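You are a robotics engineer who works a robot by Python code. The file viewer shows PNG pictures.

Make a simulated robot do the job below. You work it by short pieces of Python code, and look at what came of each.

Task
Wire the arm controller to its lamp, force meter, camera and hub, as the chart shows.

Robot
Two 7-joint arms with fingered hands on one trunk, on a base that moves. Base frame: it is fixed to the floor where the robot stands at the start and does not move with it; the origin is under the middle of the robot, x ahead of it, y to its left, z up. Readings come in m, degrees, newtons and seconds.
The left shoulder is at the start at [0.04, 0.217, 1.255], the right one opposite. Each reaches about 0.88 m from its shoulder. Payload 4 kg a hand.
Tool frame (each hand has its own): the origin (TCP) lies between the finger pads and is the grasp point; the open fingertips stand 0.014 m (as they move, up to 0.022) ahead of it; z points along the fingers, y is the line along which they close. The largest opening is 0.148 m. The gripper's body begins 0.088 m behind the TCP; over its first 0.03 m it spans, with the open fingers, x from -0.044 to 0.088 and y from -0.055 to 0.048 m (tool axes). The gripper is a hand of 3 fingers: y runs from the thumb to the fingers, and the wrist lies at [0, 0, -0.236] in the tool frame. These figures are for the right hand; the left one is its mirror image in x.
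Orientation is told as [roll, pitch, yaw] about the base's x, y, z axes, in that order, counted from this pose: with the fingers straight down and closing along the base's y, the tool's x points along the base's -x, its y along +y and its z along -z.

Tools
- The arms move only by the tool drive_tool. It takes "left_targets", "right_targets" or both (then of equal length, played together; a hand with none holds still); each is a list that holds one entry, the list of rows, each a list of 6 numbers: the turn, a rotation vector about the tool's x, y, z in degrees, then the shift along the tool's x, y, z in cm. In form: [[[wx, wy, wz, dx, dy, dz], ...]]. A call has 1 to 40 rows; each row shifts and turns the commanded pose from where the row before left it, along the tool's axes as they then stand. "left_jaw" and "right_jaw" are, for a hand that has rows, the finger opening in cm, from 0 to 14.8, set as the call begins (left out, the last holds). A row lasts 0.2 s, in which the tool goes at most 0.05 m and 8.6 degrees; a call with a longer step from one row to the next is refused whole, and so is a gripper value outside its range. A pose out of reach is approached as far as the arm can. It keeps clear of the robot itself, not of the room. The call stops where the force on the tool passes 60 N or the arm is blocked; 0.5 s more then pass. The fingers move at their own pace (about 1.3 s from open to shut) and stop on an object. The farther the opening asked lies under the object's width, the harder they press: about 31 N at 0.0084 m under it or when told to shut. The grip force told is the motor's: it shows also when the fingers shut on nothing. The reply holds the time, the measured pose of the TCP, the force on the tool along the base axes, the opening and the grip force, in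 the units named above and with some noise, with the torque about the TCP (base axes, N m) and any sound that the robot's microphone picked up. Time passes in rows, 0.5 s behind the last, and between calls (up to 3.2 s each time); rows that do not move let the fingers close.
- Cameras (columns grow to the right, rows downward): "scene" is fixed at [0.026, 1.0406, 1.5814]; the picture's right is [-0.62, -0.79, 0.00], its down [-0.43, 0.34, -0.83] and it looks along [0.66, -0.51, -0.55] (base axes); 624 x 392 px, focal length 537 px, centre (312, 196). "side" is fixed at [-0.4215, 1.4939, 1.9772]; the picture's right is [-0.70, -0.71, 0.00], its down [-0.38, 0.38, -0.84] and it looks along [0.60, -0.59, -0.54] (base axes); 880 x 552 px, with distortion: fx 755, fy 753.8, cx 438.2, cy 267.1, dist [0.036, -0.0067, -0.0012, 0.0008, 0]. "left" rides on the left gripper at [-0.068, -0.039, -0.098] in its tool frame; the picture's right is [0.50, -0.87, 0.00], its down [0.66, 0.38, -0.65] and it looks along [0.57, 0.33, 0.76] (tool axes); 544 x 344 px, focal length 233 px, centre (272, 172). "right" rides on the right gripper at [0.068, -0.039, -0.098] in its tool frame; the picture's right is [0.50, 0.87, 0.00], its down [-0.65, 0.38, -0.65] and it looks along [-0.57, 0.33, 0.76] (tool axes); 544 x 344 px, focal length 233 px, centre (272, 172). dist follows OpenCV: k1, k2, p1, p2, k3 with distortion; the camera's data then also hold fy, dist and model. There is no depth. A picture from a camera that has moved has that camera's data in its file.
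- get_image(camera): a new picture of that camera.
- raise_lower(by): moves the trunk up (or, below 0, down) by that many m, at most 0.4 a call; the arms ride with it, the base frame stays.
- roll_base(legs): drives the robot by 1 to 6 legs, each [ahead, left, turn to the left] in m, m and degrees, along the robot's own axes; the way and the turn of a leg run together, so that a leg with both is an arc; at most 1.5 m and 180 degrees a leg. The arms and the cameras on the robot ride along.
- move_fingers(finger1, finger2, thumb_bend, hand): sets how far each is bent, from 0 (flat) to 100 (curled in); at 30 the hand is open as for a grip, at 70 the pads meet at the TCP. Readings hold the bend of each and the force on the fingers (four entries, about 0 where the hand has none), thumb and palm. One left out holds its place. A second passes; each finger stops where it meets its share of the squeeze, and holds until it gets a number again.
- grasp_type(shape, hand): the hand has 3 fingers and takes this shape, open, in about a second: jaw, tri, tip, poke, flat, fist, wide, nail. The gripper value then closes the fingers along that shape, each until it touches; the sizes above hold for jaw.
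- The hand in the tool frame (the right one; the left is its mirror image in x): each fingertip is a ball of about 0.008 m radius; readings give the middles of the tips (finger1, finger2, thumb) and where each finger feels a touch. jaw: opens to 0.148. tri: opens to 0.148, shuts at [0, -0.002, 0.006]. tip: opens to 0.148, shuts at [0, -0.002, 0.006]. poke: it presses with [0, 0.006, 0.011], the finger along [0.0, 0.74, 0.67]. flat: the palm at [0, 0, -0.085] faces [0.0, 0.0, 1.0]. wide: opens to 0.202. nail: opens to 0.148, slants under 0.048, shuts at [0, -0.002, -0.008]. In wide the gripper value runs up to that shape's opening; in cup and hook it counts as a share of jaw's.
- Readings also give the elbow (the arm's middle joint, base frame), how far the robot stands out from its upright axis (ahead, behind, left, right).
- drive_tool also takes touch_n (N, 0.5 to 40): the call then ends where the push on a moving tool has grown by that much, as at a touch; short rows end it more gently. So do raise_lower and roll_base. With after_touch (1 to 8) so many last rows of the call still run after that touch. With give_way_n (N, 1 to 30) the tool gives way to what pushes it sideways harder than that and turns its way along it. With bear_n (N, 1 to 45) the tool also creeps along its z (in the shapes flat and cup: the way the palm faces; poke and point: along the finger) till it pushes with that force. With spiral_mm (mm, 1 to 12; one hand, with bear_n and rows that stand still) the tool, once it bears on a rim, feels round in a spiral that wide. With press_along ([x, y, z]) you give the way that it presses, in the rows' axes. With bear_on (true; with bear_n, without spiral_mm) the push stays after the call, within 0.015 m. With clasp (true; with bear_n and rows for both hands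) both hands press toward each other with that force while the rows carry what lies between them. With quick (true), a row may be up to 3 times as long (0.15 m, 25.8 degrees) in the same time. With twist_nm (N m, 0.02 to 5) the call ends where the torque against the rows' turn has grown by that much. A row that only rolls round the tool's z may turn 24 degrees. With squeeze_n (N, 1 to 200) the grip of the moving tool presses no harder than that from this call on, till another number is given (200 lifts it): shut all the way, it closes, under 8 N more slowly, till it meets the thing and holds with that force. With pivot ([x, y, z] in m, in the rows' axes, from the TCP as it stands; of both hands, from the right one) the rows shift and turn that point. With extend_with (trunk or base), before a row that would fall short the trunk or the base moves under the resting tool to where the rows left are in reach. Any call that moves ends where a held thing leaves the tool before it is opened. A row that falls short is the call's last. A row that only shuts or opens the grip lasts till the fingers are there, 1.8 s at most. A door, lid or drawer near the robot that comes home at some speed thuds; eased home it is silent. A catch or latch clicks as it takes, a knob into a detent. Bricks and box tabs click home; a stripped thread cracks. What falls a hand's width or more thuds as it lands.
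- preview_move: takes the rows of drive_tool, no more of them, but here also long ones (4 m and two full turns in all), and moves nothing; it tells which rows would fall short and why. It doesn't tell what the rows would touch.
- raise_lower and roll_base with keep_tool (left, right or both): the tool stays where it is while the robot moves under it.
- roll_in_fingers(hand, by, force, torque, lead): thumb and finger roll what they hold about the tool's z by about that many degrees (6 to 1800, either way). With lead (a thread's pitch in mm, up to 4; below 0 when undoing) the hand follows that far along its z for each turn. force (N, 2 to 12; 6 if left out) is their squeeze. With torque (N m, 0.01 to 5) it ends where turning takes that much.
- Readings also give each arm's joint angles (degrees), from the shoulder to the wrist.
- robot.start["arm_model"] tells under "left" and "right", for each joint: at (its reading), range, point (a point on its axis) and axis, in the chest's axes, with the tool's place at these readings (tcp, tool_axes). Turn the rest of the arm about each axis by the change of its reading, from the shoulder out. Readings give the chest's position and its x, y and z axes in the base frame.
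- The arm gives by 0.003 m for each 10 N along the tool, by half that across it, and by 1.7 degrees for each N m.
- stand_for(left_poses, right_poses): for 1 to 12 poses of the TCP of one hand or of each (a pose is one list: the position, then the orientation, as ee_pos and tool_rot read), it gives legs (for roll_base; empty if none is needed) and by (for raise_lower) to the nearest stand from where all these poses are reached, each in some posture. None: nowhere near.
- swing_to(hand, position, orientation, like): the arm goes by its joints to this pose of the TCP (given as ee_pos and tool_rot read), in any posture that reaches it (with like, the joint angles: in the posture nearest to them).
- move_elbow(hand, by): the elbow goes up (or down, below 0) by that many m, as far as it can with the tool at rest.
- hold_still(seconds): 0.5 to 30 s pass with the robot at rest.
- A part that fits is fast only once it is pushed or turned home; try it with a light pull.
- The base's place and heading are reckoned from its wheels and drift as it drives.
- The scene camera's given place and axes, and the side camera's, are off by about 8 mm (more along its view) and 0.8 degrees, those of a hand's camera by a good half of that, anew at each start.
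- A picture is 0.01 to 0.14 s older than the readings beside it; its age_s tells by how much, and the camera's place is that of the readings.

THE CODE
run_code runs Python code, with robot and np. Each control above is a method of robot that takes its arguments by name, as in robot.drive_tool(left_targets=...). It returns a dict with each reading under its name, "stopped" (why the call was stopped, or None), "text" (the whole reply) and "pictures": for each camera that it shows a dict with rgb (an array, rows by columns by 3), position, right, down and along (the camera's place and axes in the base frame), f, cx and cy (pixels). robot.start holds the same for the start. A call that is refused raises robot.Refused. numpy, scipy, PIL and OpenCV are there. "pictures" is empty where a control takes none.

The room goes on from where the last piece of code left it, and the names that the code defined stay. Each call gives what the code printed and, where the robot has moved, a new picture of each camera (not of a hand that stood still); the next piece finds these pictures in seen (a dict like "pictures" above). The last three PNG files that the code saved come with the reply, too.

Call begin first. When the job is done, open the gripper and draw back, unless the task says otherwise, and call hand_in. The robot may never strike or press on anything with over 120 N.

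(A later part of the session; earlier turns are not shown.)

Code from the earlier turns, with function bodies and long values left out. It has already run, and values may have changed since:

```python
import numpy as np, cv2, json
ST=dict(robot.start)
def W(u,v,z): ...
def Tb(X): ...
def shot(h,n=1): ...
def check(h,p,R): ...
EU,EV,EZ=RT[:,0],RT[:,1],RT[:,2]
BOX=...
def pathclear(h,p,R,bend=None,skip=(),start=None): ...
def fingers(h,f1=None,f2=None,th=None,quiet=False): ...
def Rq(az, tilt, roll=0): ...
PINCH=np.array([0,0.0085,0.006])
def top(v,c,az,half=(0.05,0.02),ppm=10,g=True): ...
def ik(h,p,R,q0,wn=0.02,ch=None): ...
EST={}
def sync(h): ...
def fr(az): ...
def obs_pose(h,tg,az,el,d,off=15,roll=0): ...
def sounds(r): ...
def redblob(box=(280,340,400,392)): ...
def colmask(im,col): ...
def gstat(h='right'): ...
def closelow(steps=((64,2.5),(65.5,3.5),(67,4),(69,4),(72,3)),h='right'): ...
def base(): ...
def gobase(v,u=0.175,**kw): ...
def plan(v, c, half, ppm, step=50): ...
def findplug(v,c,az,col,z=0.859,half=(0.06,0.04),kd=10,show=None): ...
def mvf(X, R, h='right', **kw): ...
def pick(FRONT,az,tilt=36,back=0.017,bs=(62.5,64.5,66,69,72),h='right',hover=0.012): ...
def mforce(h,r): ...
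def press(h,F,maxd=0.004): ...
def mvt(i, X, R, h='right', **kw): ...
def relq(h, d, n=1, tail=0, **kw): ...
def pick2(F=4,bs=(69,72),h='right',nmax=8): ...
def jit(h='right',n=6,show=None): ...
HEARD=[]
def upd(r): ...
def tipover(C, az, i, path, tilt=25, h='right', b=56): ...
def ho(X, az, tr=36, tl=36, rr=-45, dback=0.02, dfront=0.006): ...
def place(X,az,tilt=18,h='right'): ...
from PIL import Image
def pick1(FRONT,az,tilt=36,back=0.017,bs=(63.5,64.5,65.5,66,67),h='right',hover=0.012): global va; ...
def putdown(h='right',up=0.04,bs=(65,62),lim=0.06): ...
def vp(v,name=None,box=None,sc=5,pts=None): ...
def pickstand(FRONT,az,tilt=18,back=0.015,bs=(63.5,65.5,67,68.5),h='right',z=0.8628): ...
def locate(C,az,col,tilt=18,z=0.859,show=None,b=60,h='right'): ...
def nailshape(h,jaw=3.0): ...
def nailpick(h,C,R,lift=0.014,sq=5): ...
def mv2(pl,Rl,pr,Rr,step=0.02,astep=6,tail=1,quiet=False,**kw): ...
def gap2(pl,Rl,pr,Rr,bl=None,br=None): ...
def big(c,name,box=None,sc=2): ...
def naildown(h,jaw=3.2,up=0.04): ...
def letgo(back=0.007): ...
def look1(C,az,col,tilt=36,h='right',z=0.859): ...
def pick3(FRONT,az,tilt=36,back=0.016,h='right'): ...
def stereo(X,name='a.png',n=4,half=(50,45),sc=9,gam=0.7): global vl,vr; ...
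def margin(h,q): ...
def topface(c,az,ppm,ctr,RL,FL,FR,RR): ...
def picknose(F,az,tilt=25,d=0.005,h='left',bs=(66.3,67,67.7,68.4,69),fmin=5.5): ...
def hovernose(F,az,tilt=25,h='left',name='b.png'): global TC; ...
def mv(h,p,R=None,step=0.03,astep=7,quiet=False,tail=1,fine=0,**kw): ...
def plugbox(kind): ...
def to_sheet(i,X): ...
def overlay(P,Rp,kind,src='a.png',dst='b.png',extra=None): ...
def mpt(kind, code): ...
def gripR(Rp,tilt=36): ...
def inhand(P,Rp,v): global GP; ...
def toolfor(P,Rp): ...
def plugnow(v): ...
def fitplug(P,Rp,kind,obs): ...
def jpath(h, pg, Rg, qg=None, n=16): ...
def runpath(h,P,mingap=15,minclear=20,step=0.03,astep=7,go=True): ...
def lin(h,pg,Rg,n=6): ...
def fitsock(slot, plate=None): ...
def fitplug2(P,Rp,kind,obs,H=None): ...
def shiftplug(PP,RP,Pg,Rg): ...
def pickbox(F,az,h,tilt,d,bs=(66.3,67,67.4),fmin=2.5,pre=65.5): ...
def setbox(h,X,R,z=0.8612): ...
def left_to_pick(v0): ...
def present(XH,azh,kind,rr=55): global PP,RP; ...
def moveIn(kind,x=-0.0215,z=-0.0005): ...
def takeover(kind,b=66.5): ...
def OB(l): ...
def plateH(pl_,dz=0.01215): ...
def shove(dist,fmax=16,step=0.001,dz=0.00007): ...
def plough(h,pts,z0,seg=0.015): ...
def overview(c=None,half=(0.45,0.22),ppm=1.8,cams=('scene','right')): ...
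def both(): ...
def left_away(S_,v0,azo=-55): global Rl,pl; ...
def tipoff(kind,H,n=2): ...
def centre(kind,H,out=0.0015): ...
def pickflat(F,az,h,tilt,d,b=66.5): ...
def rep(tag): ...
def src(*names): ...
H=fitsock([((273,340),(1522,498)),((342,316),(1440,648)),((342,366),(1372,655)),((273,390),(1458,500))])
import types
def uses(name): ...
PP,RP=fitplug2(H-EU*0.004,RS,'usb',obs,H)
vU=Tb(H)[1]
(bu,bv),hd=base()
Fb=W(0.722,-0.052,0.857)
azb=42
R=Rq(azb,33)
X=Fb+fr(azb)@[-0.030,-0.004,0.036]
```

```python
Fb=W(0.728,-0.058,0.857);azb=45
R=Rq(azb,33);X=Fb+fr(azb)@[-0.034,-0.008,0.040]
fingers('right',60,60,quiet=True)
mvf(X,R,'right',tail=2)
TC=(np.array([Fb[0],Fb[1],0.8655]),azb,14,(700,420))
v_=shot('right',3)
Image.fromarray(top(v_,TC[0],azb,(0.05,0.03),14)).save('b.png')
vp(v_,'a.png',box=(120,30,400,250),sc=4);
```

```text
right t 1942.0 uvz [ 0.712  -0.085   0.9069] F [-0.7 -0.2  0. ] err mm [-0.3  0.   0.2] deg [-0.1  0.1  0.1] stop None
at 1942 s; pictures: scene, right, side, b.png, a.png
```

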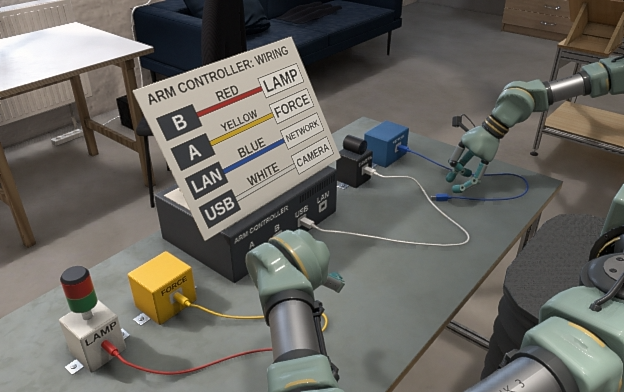

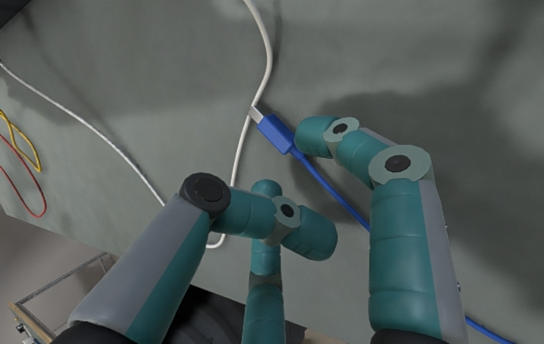

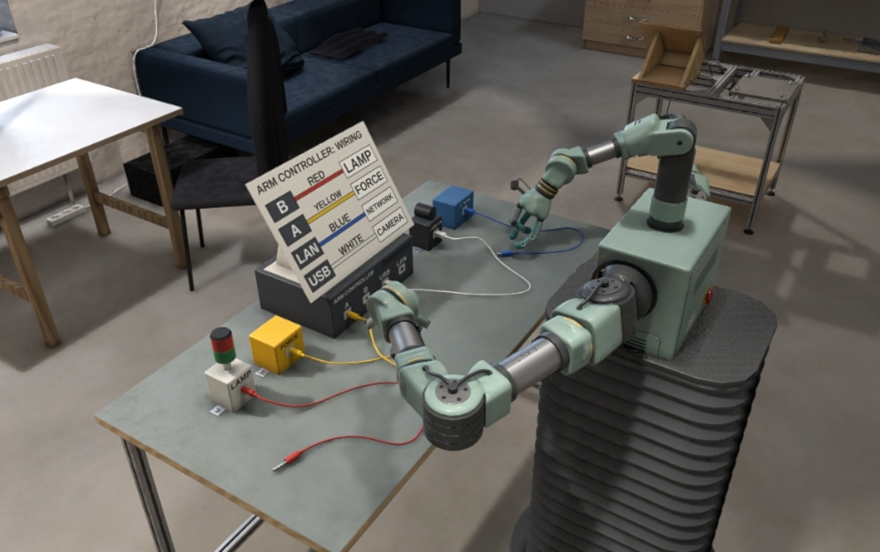

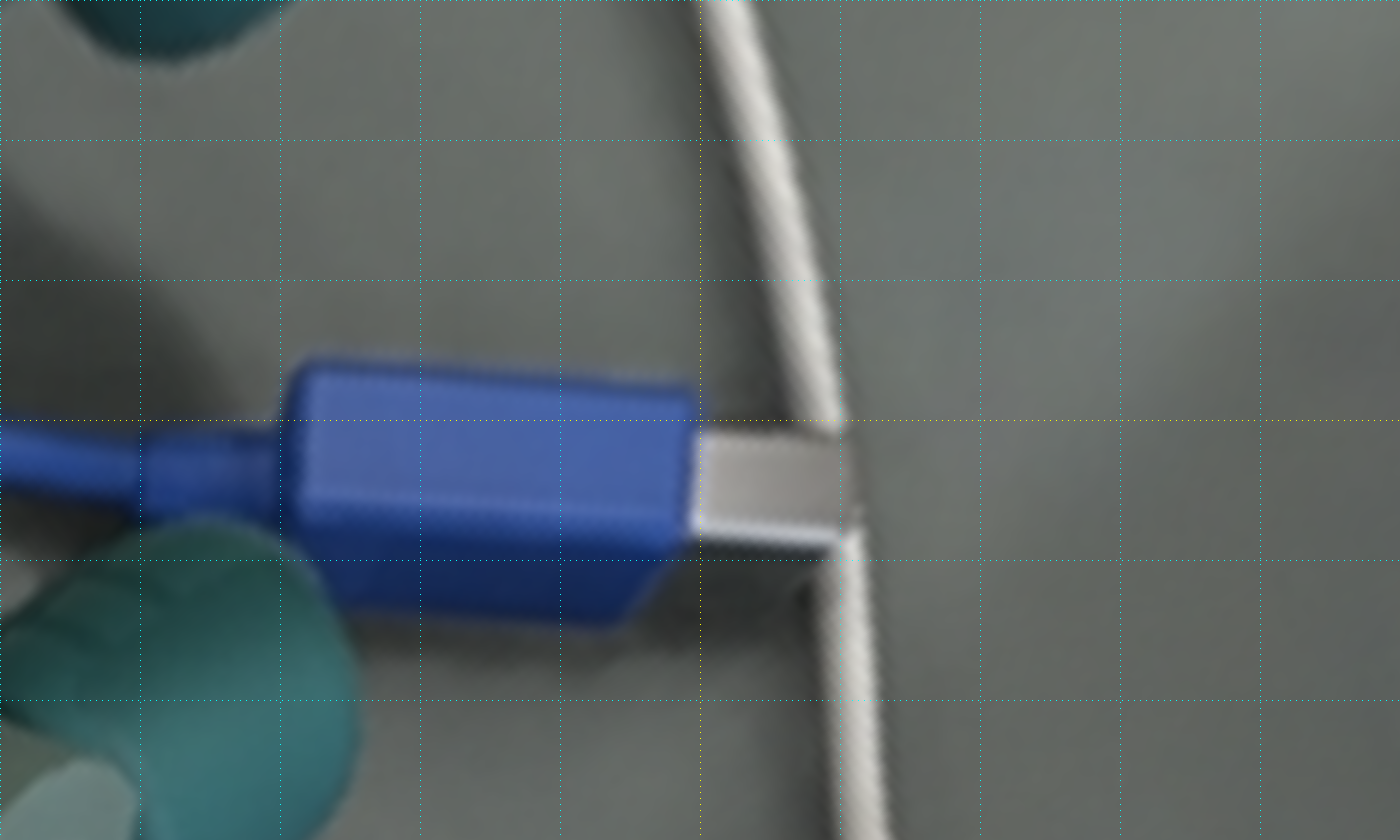

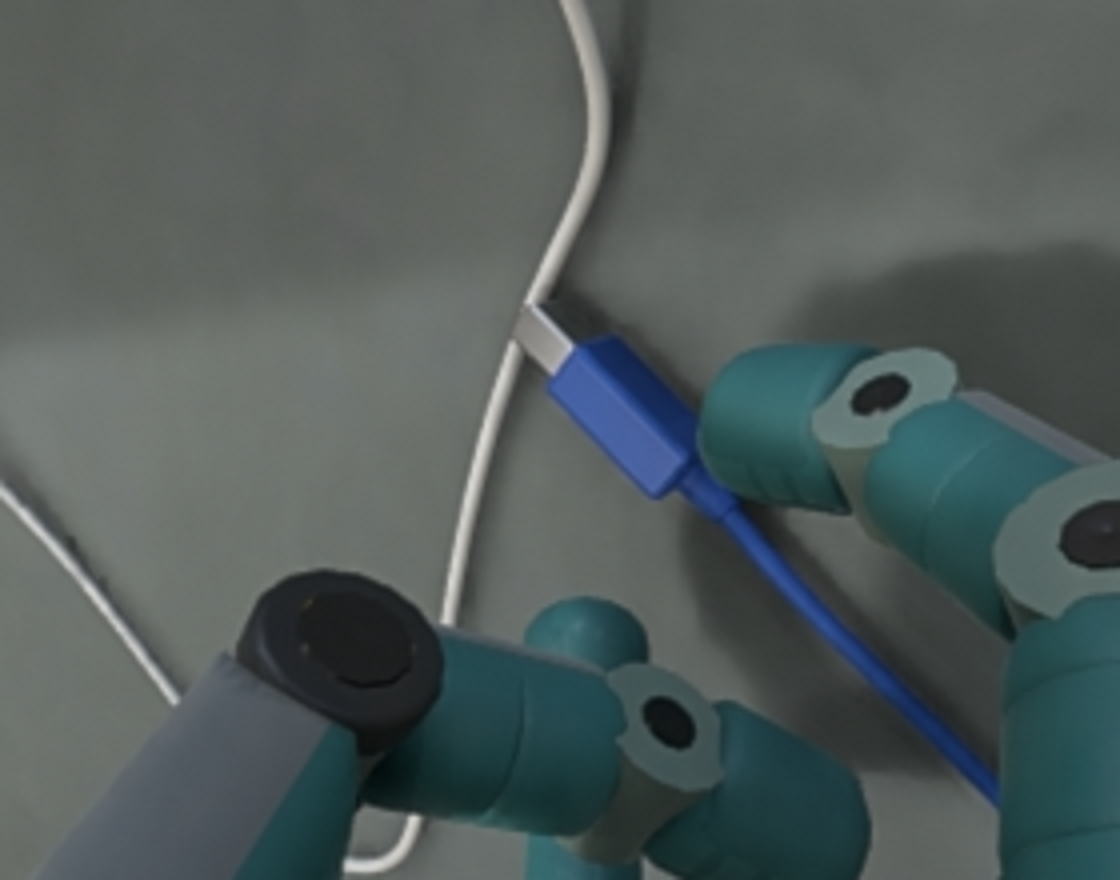

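```python
Fb,azb=topface(*TC,(295,358),(698,386),(690,535),(297,507))
Image.fromarray(top(v_,np.array([Fb[0],Fb[1],0.852]),azb,(0.05,0.04),10)).save('b.png')
relq('right',[0,0,0.04],4,tail=1);sync('right')
runpath('right',lin('right',W(0.68,bv-0.28,1.02),Rq(45,30,20)))
gobase(0.15,0.208)
(bu,bv),hd=base()
Rl_=Rq(azb-180,25);G_=W(*(Tb(Fb)[:2]+[-0.003,0]),0.8615)
q,e=ik('left',G_-Rl_@PINCH,Rl_,[80,30,-90,75,-100,90,-110]);print(q.round(),e)
```

```text
front [ 0.7297 -0.0603  0.8655] az 41.0 len 28.5 wid 10.7
gap 475 clear ('table/f1', 87.2) 6 rows; every row is in reach
at [ 0.6791 -0.0286  1.0214] err [-0.9 -1.3  1.4] [117.0, 67.5, -117.8, 106.1, -74.0, 69.3, -32.4]
base (array([0.2112, 0.1508]), 12.3) None
[  81.  -23.  -90.   21. -103.  101. -127.] 1.5016615388346186
at 1947 s; pictures: scene, right, left, side, b.png
```

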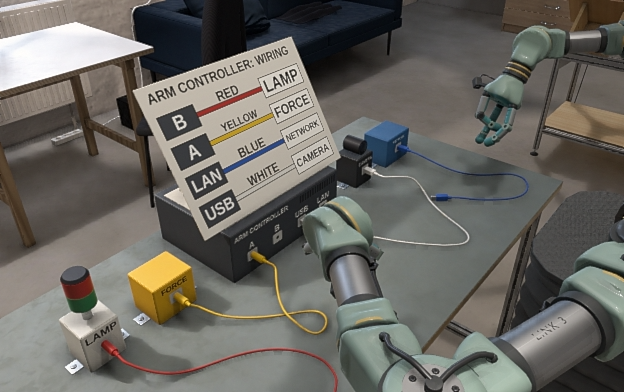

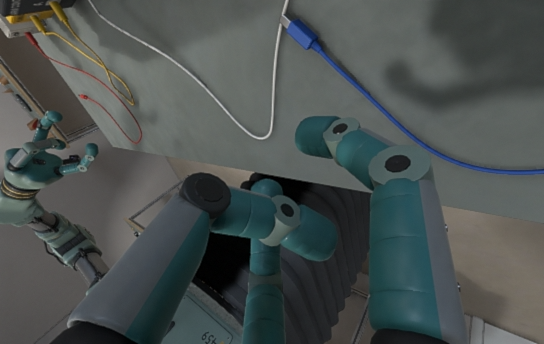

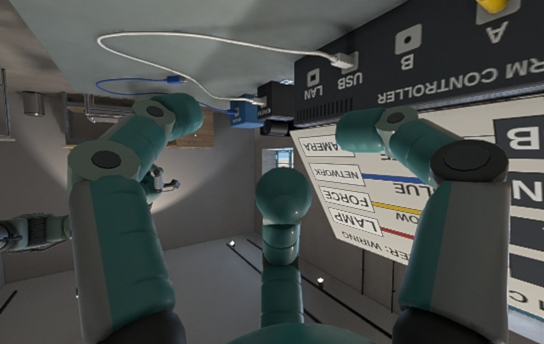

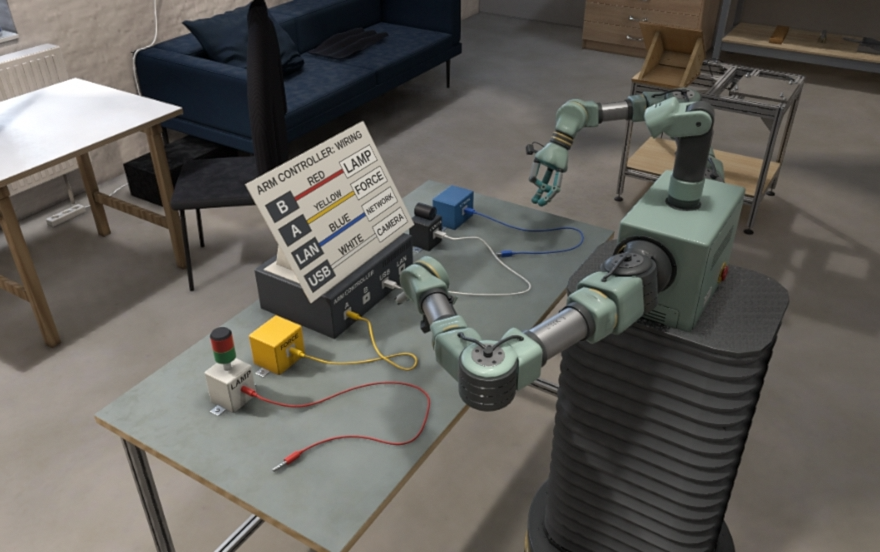

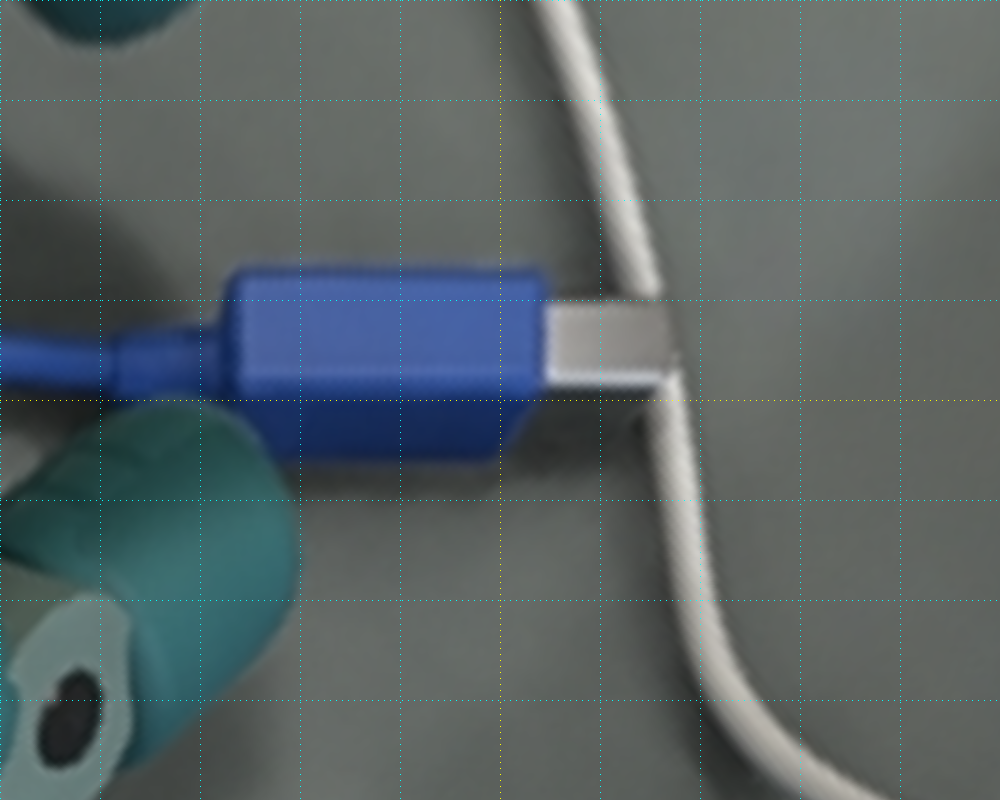

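```python
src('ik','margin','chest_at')
(bu,bv),hd=base()
SL=W(0.895,0.192,0.896)
print(ST['left_joint angles'],ST['right_joint angles'])
for dv in (0,0.05,0.08,0.12):
    sh=EV*dv   # base moves by -dv
    q,e=ik('left',G_-Rl_@PINCH+sh,Rl_,[80,30,-90,75,-100,90,-110])
    Rr_=Rq(0,36);q2,e2=ik('right',SL-EU*0.025-Rr_@PINCH+sh,Rr_,[110,40,-115,80,-70,50,-20])
    pl_,Rl2=obs_pose('left',SL-EU*0.02,-58,15,0.25,off=20);q3,e3=ik('left',pl_+sh,Rl2,[63,35,-62,90,-116,58,92])
    print(round(bv-dv,3),q.round(),round(e,2),'|',q2.round(),round(e2,2),'|',q3.round(),round(e3,2))
```

```text
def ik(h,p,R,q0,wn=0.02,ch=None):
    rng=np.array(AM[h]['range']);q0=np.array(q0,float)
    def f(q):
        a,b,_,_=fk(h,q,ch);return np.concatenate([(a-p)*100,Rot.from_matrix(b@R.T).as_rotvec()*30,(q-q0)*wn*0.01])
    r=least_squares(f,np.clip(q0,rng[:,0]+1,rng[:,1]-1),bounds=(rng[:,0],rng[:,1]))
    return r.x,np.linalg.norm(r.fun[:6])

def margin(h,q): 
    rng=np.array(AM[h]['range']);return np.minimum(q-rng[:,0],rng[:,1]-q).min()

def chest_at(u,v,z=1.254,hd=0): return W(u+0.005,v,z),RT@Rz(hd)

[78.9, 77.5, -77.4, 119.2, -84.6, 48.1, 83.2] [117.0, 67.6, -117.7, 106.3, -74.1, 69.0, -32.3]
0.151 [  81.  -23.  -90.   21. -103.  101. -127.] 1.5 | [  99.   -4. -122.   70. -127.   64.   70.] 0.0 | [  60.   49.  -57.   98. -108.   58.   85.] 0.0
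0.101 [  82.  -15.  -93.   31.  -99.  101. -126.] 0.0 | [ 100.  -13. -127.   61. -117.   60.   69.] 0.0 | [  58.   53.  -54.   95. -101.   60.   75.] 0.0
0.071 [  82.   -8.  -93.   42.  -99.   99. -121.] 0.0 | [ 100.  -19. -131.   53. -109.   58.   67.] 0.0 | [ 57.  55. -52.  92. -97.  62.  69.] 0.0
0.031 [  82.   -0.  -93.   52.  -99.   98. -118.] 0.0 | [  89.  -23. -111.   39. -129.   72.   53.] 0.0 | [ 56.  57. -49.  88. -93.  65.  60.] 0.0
at 1947 s; pictures: none, as the robot has not moved
```

```python
gobase(0.075,0.208)
(bu,bv),hd=base()
ok=left_to_pick(bv-0.05)
print(ok,ST['left_bend'])
```

```text
base (array([0.2061, 0.0759]), 12.3) None
left bend [45.0, 100.0, 39.0] ff [0.1, 0.1, 0.1, 0.1, 0.0, 0.1] gf 0.1 tips [[-46.7, 27.2, 6.0], [-17.9, -10.6, -44.6], [0.3, -41.5, 0.3]] F [ 0.   0.3 -0.1]
left bend [60.0, 60.0, 45.0] ff [0.0, 0.0, 0.1, 0.0, 0.1, 0.0] gf 0.2 tips [[-23.2, 12.5, 6.7], [22.7, 12.8, 5.9], [0.3, -53.9, 6.8]] F [-0.1  0.1 -0.1]
left bend [60.0, 60.0, 99.0] ff [0.1, 0.0, 0.2, 0.0, 0.0, 0.0] gf 0.1 tips [[-23.2, 12.5, 6.7], [22.7, 12.8, 5.9], [0.0, 28.6, -38.9]] F [-0.2  0.2 -0.1]
goal joints [  93.   28.  -88.   76.  -96.  103. -103.] 0.0
gap 320 clear ('ctrl/f1', 94.7) 48 rows; every row is in reach
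at [0.7398 0.1459 1.    ] err [-0.2  0.  -0. ] [96.1, 28.4, -93.5, 78.3, -91.1, 97.9, -100.8]
True [60.0, 60.0, 100.0]
at 1970 s; pictures: scene, right, left, side
```

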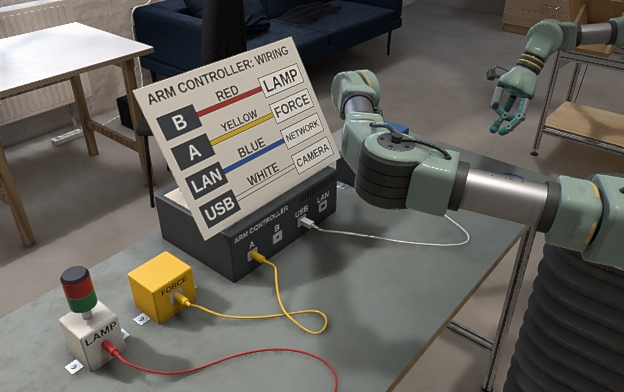

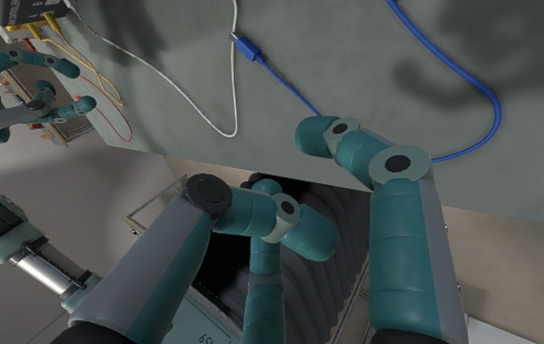

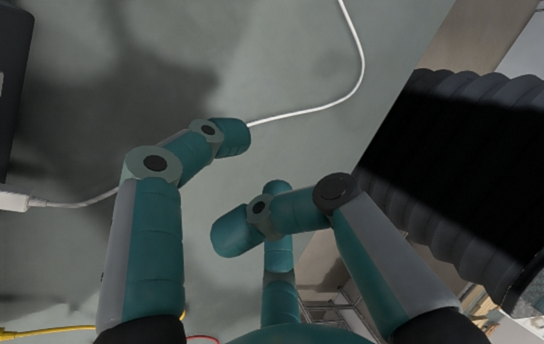

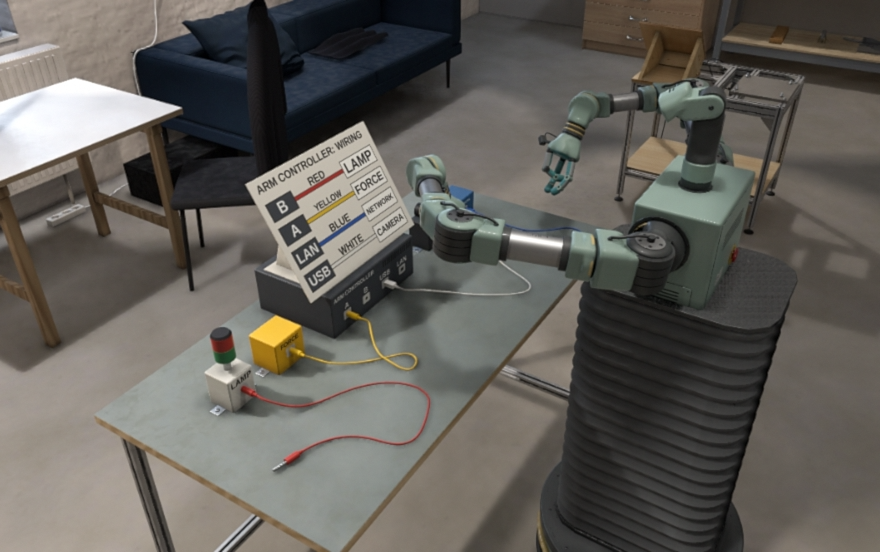

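```python
Rl_=Rq(azb-180,25);X=np.array([Fb[0],Fb[1],0.8628])+fr(azb-180)@[-0.022,0.008,0.075]
print(Tb(EST['right'][0]))
if runpath('left',lin('left',X-Rl_@PINCH,Rl_,8),mingap=40): hovernose(Fb,azb)
```

```text
[ 0.6721 -0.2064  1.0207]
gap 122 clear ('table/f1', 76.8) 8 rows; every row is in reach
at [ 0.7477 -0.0546  0.9459] err [ 0.   0.8 -0.9] [91.2, -10.2, -99.2, 34.0, -90.3, 106.1, -129.3]
('plugC/f1', 62.4)
at 1975 s; pictures: scene, left, side, b.png
```

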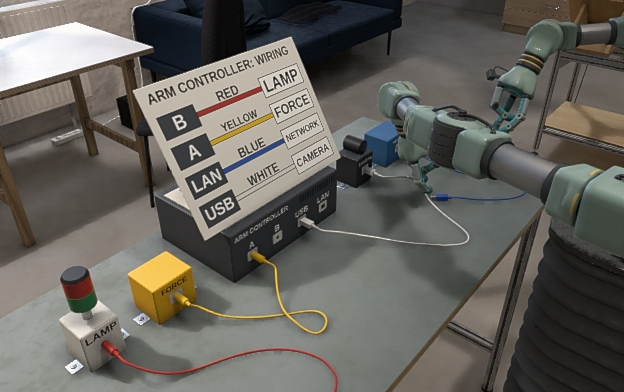

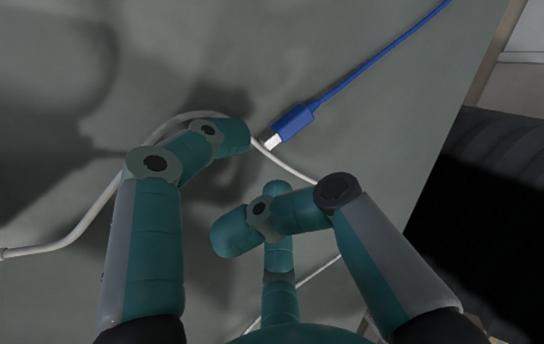

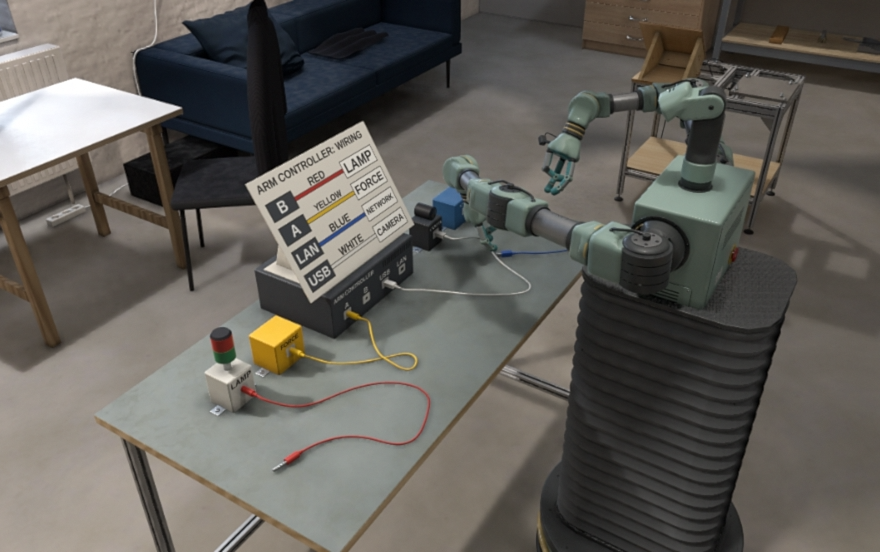

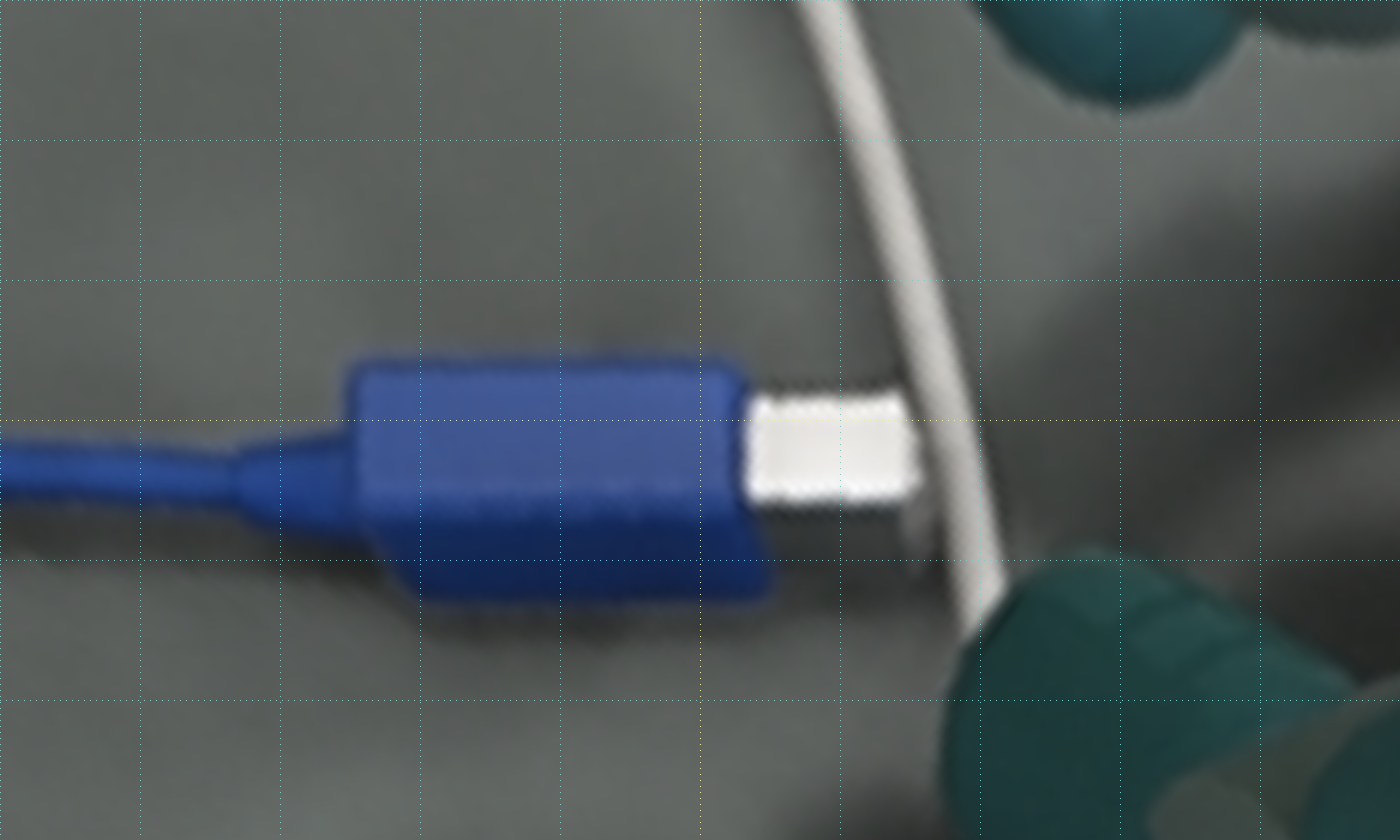

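```python
Fb,azb=topface(*TC,(348,358),(735,358),(735,508),(350,508))
ok=pickbox(Fb,azb,'left',25,0.005,bs=(66.4,67.1,67.5,67.9));print(ok)
```

```text
front [ 0.7322 -0.0594  0.8655] az 41.0 len 27.6 wid 10.7
('plugC/palm', 79.0)
[ 0.7294 -0.0638  0.8653]  ff [0.1, 0.1] tips [[-17.9, 10.5, 5.8], [19.0, 10.1, 5.6]] 
[ 0.7272 -0.064   0.8617]  ff [0.0, 0.1] tips [[-15.1, 9.4, 5.9], [14.3, 8.7, 5.7]] 
66.4  ff [0.2, 0.0] tips [[-13.8, 7.8, 6.5], [13.7, 8.0, 6.0]] 
67.1  ff [3.6, 3.6] tips [[-12.2, 6.5, 6.1], [12.2, 6.0, 6.8]] contact dz mm [-0.2  0.6]
lifted  ff [4.0, 3.9] tips [[-12.0, 6.3, 6.3], [12.2, 6.0, 6.8]] contact dz mm [0.5 0.4]
True
at 1988 s; pictures: scene, left, side, pick.png
```

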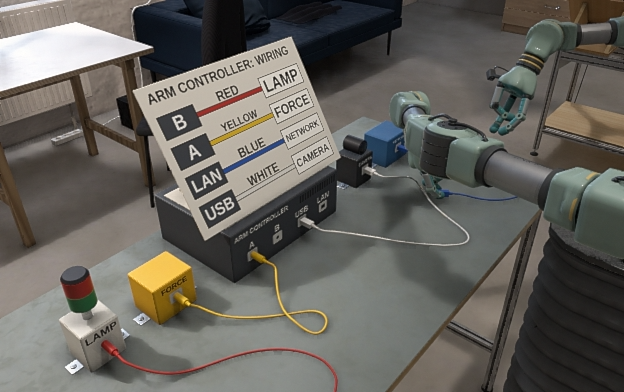

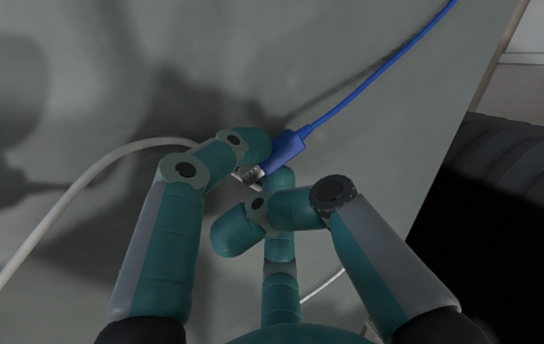

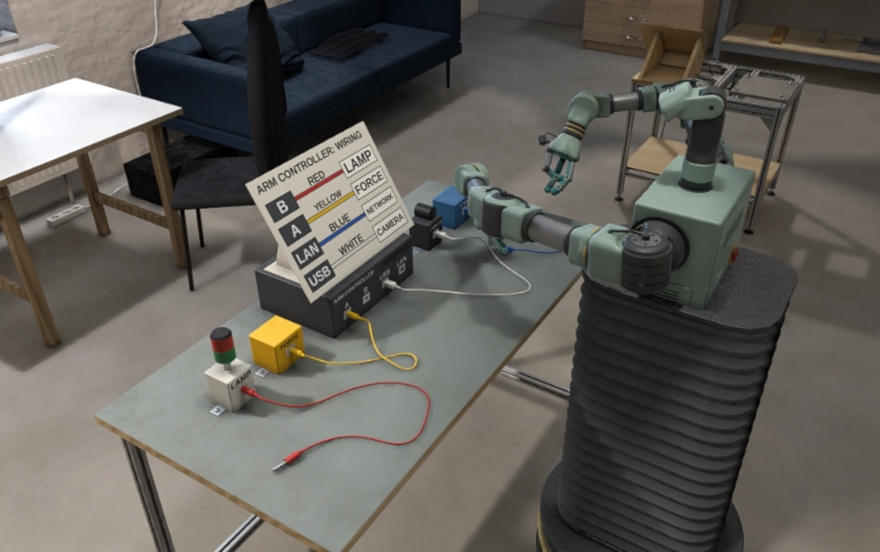

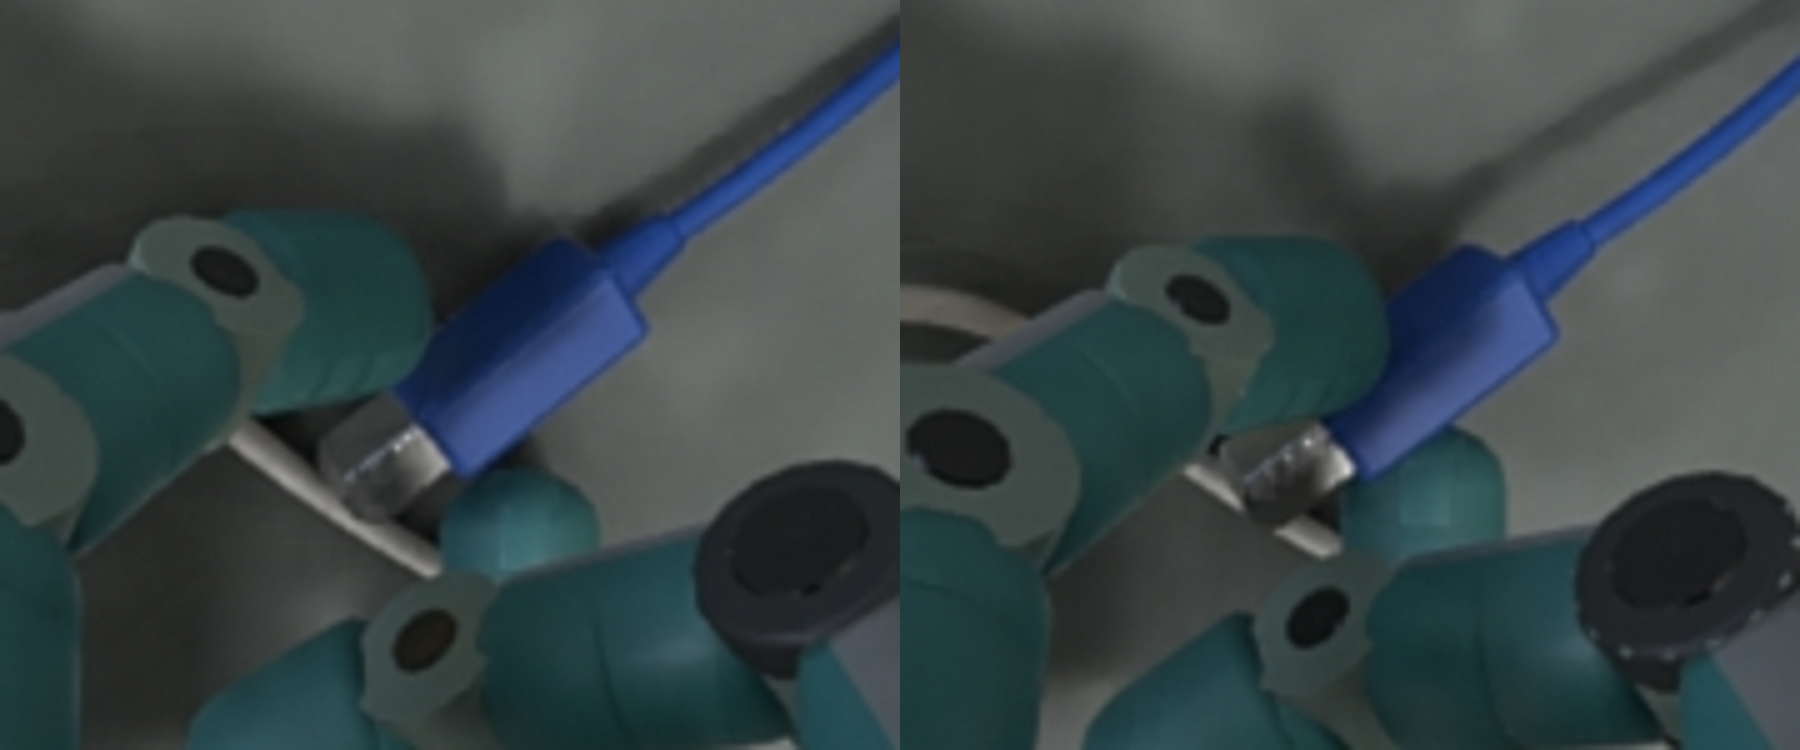

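```python
XH=W(0.76,0.10,0.915)
ok=present(XH,48,'lan');print(ok)
```

```text
gap 118 clear ('table/f2', 43.0) 30 rows; every row is in reach
at [0.7496 0.0956 0.9232] err [ 0.3 -0.3  0.8] [76.7, 36.8, -83.8, 96.1, -98.5, 59.1, -102.6]
  ff [3.9, 3.9] tips [[-12.0, 6.3, 6.3], [12.2, 6.0, 6.8]] contact dz mm [-3.7  4.8]
gap 88 clear ('plugN/cam', 53.7) 12 rows; every row is in reach
at [ 0.7631 -0.0087  0.967 ] err [-0.3 -1.4 -0. ] [85.0, 37.2, -101.2, 73.2, -42.1, 67.7, -41.6]
gap 31 clear ('plugC/cam', 40.7) 6 rows; every row is in reach
at [0.7557 0.0501 0.9356] err [-1.3  0.2 -1.3] [81.2, 31.7, -100.3, 74.3, -41.8, 59.4, -38.0]
  ff [3.9, 3.8] tips [[-12.0, 6.3, 6.3], [12.2, 6.0, 6.8]] contact dz mm [-3.4  3.9]
True
at 2004 s; pictures: scene, right, left, side, a.png, b.png
```

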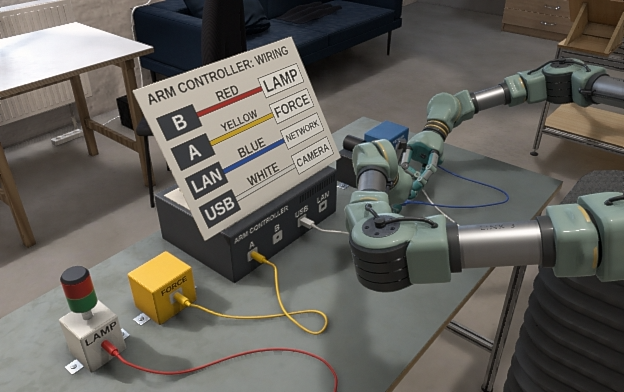

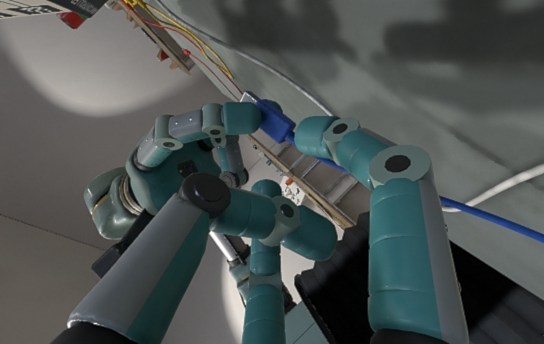

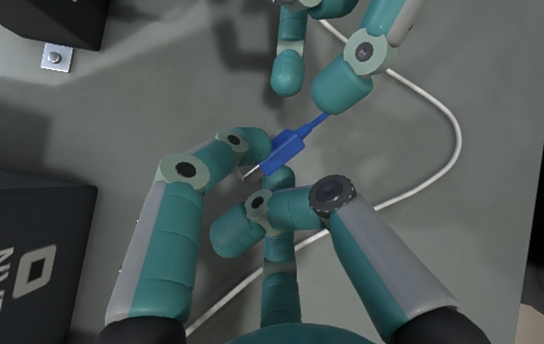

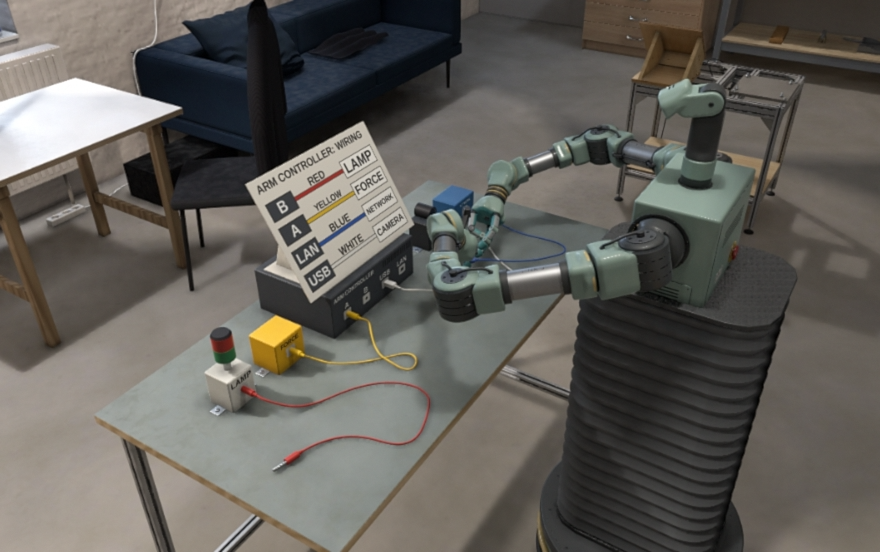

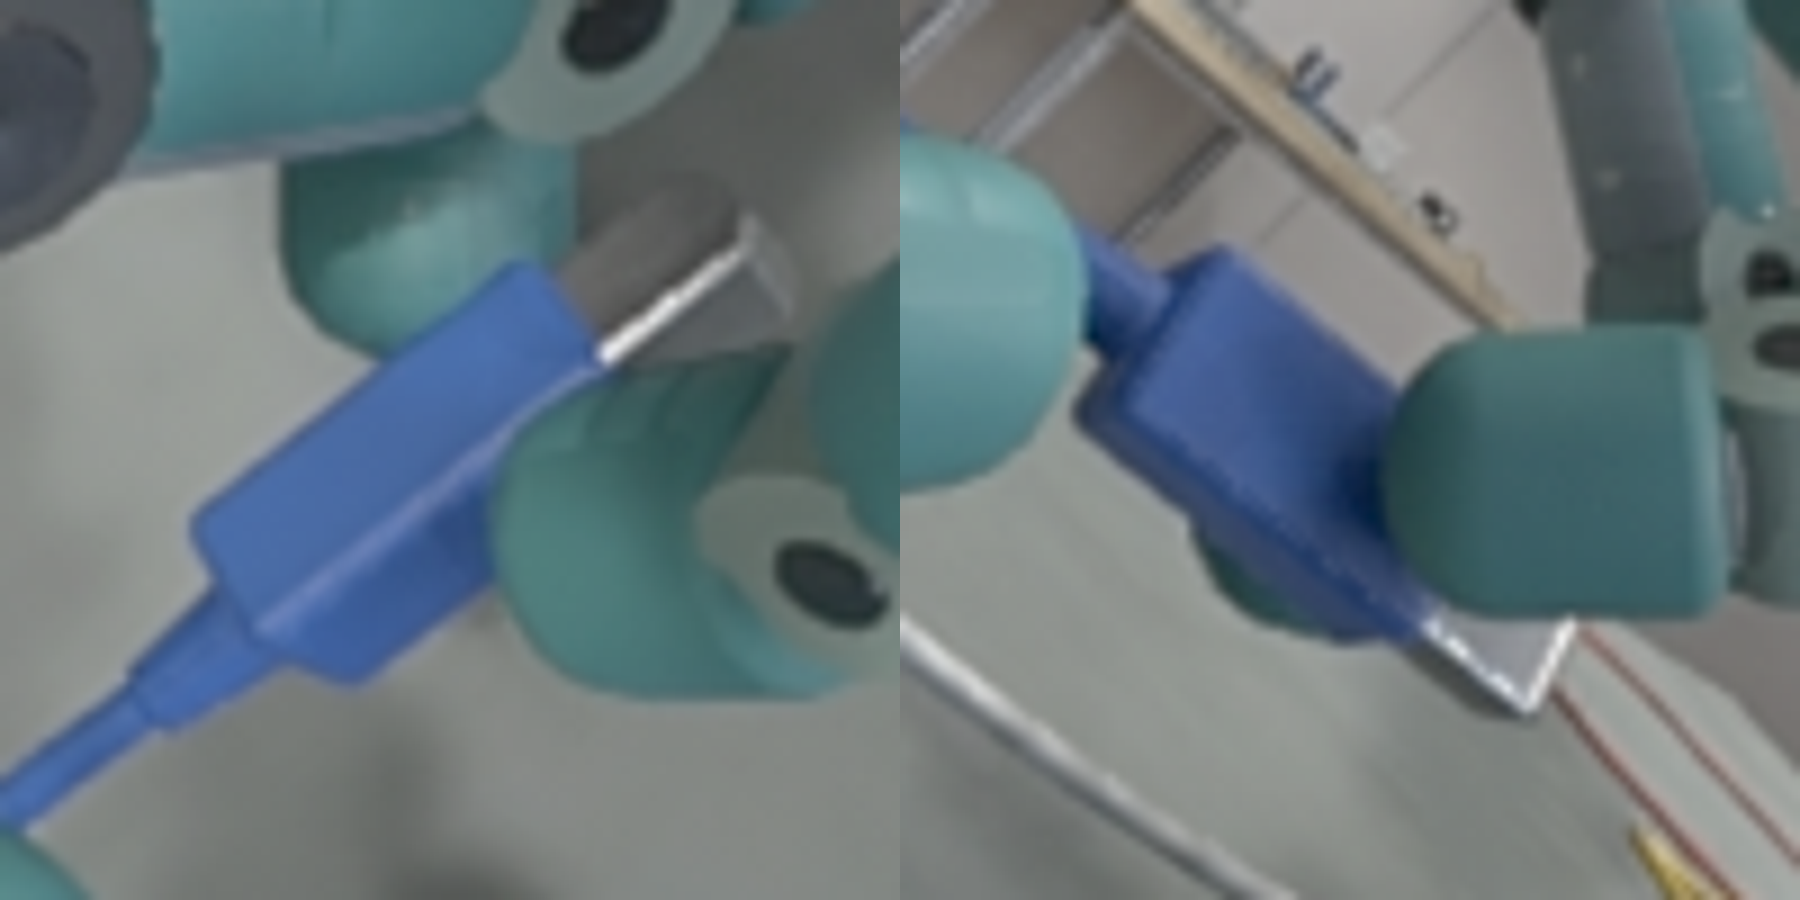

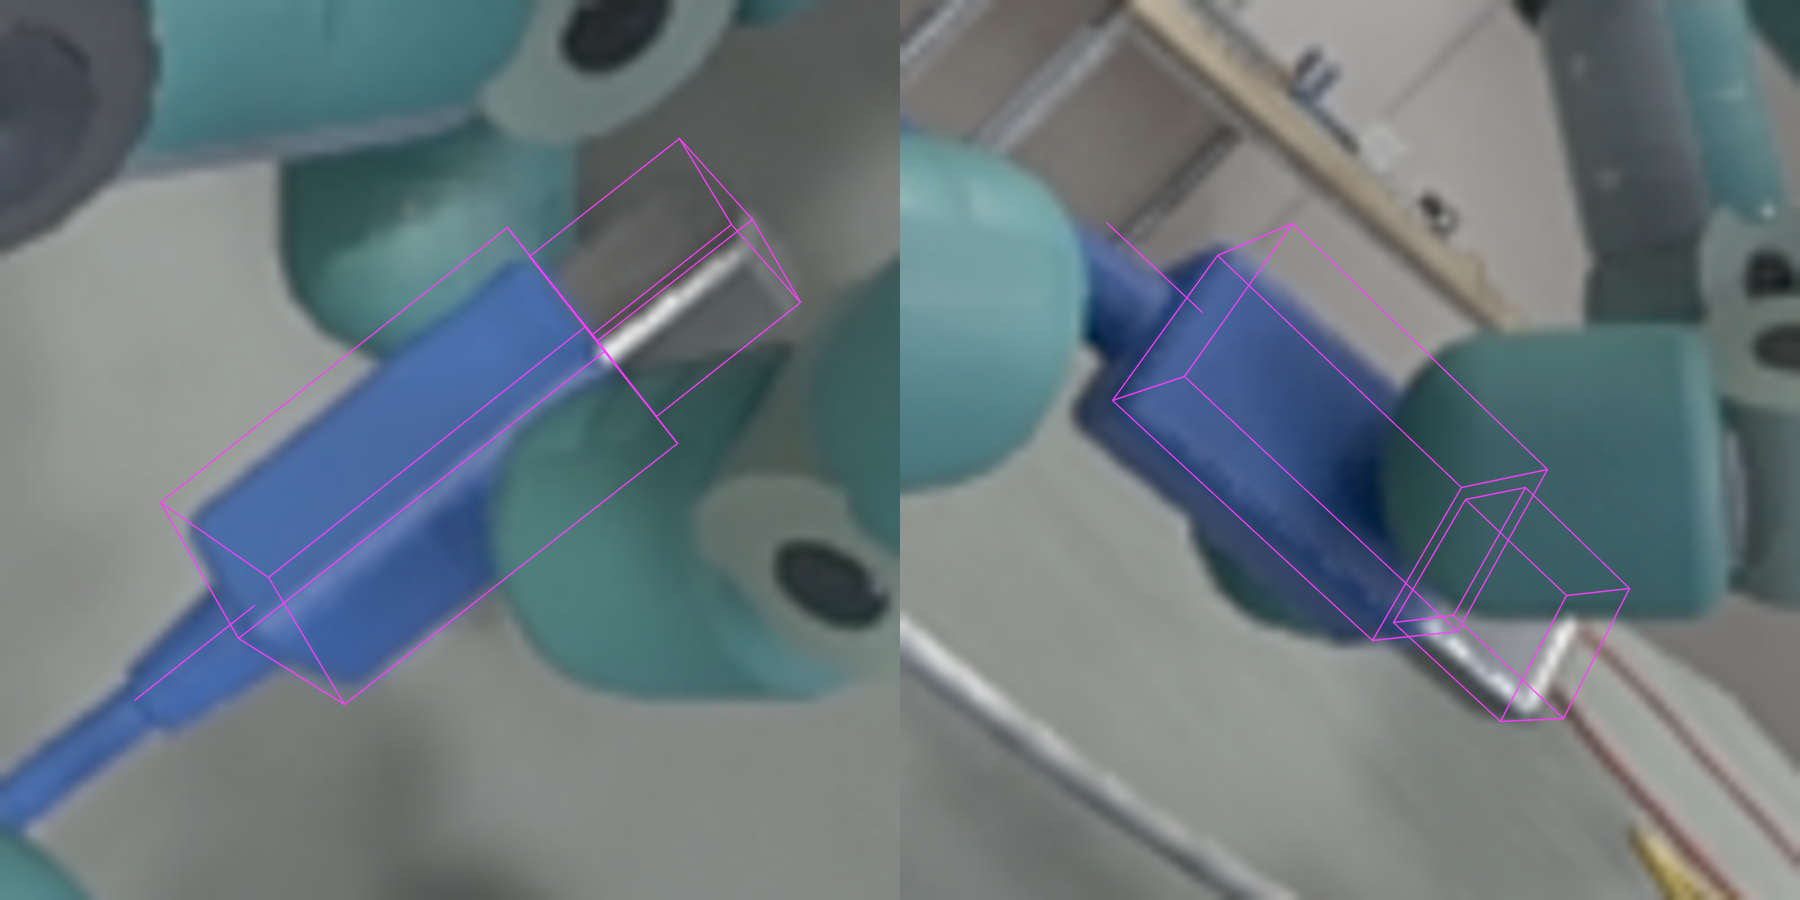

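```python
def corners(P,Rp,kind):
    for a in 'rft':
        print('  '.join('%s L%s R%s'%(c,tuple(to_sheet(0,(P+Rp@mpt(kind,c))[None])[0].round().astype(int).tolist()),tuple(to_sheet(1,(P+Rp@mpt(kind,c))[None])[0].round().astype(int).tolist())) for c in [a+b for b in('++','+-','-+','--')]))
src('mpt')
try: corners(PP,RP,'lan')
except Exception as e: print(e)
```

```text
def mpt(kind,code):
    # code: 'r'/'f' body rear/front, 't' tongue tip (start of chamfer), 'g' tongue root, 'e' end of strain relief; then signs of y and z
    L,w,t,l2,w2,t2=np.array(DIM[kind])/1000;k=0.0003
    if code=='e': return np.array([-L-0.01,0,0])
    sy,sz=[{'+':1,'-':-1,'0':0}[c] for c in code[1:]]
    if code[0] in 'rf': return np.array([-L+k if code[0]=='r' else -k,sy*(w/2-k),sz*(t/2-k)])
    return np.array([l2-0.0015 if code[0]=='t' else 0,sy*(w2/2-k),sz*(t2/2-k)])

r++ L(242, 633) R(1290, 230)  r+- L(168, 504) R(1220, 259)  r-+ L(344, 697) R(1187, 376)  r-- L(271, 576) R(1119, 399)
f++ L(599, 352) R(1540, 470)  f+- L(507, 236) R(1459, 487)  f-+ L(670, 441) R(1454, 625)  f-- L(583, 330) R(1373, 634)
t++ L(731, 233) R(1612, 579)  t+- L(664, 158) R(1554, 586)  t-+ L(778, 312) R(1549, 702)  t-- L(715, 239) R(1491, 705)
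at 2004 s; pictures: none, as the robot has not moved
```

```python
obs=OB([('r+-',(188,525)),('r++',(255,635)),('r-+',(355,688)),('f+-',(517,255)),('f++',(597,362)),('t++',(742,243)),('t-+',(795,305)),('r++',(1228,243)),('r-+',(1125,400)),('r--',(1075,410)),('t-+',(1528,707))])
PP,RP=fitplug2(PP,RP,'lan',obs)
overlay(PP,RP,'lan');print(Tb(PP))
```

```text
epi mm 2.3 scale 1.013 res px [-0.7 -1.5  0.2  1.1  0.6  0.4 -0.2 -1.3  1.   0.6 -0.4  0.2 -0.6  0.6  0.5 -0.3  0.5 -0.  -0.5  1.  -0.7 -0.7]
plug roll,pitch,yaw [55.5 21.1 46.1] [0.7591 0.0991 0.9133]
at 2004 s; pictures: b.png
```

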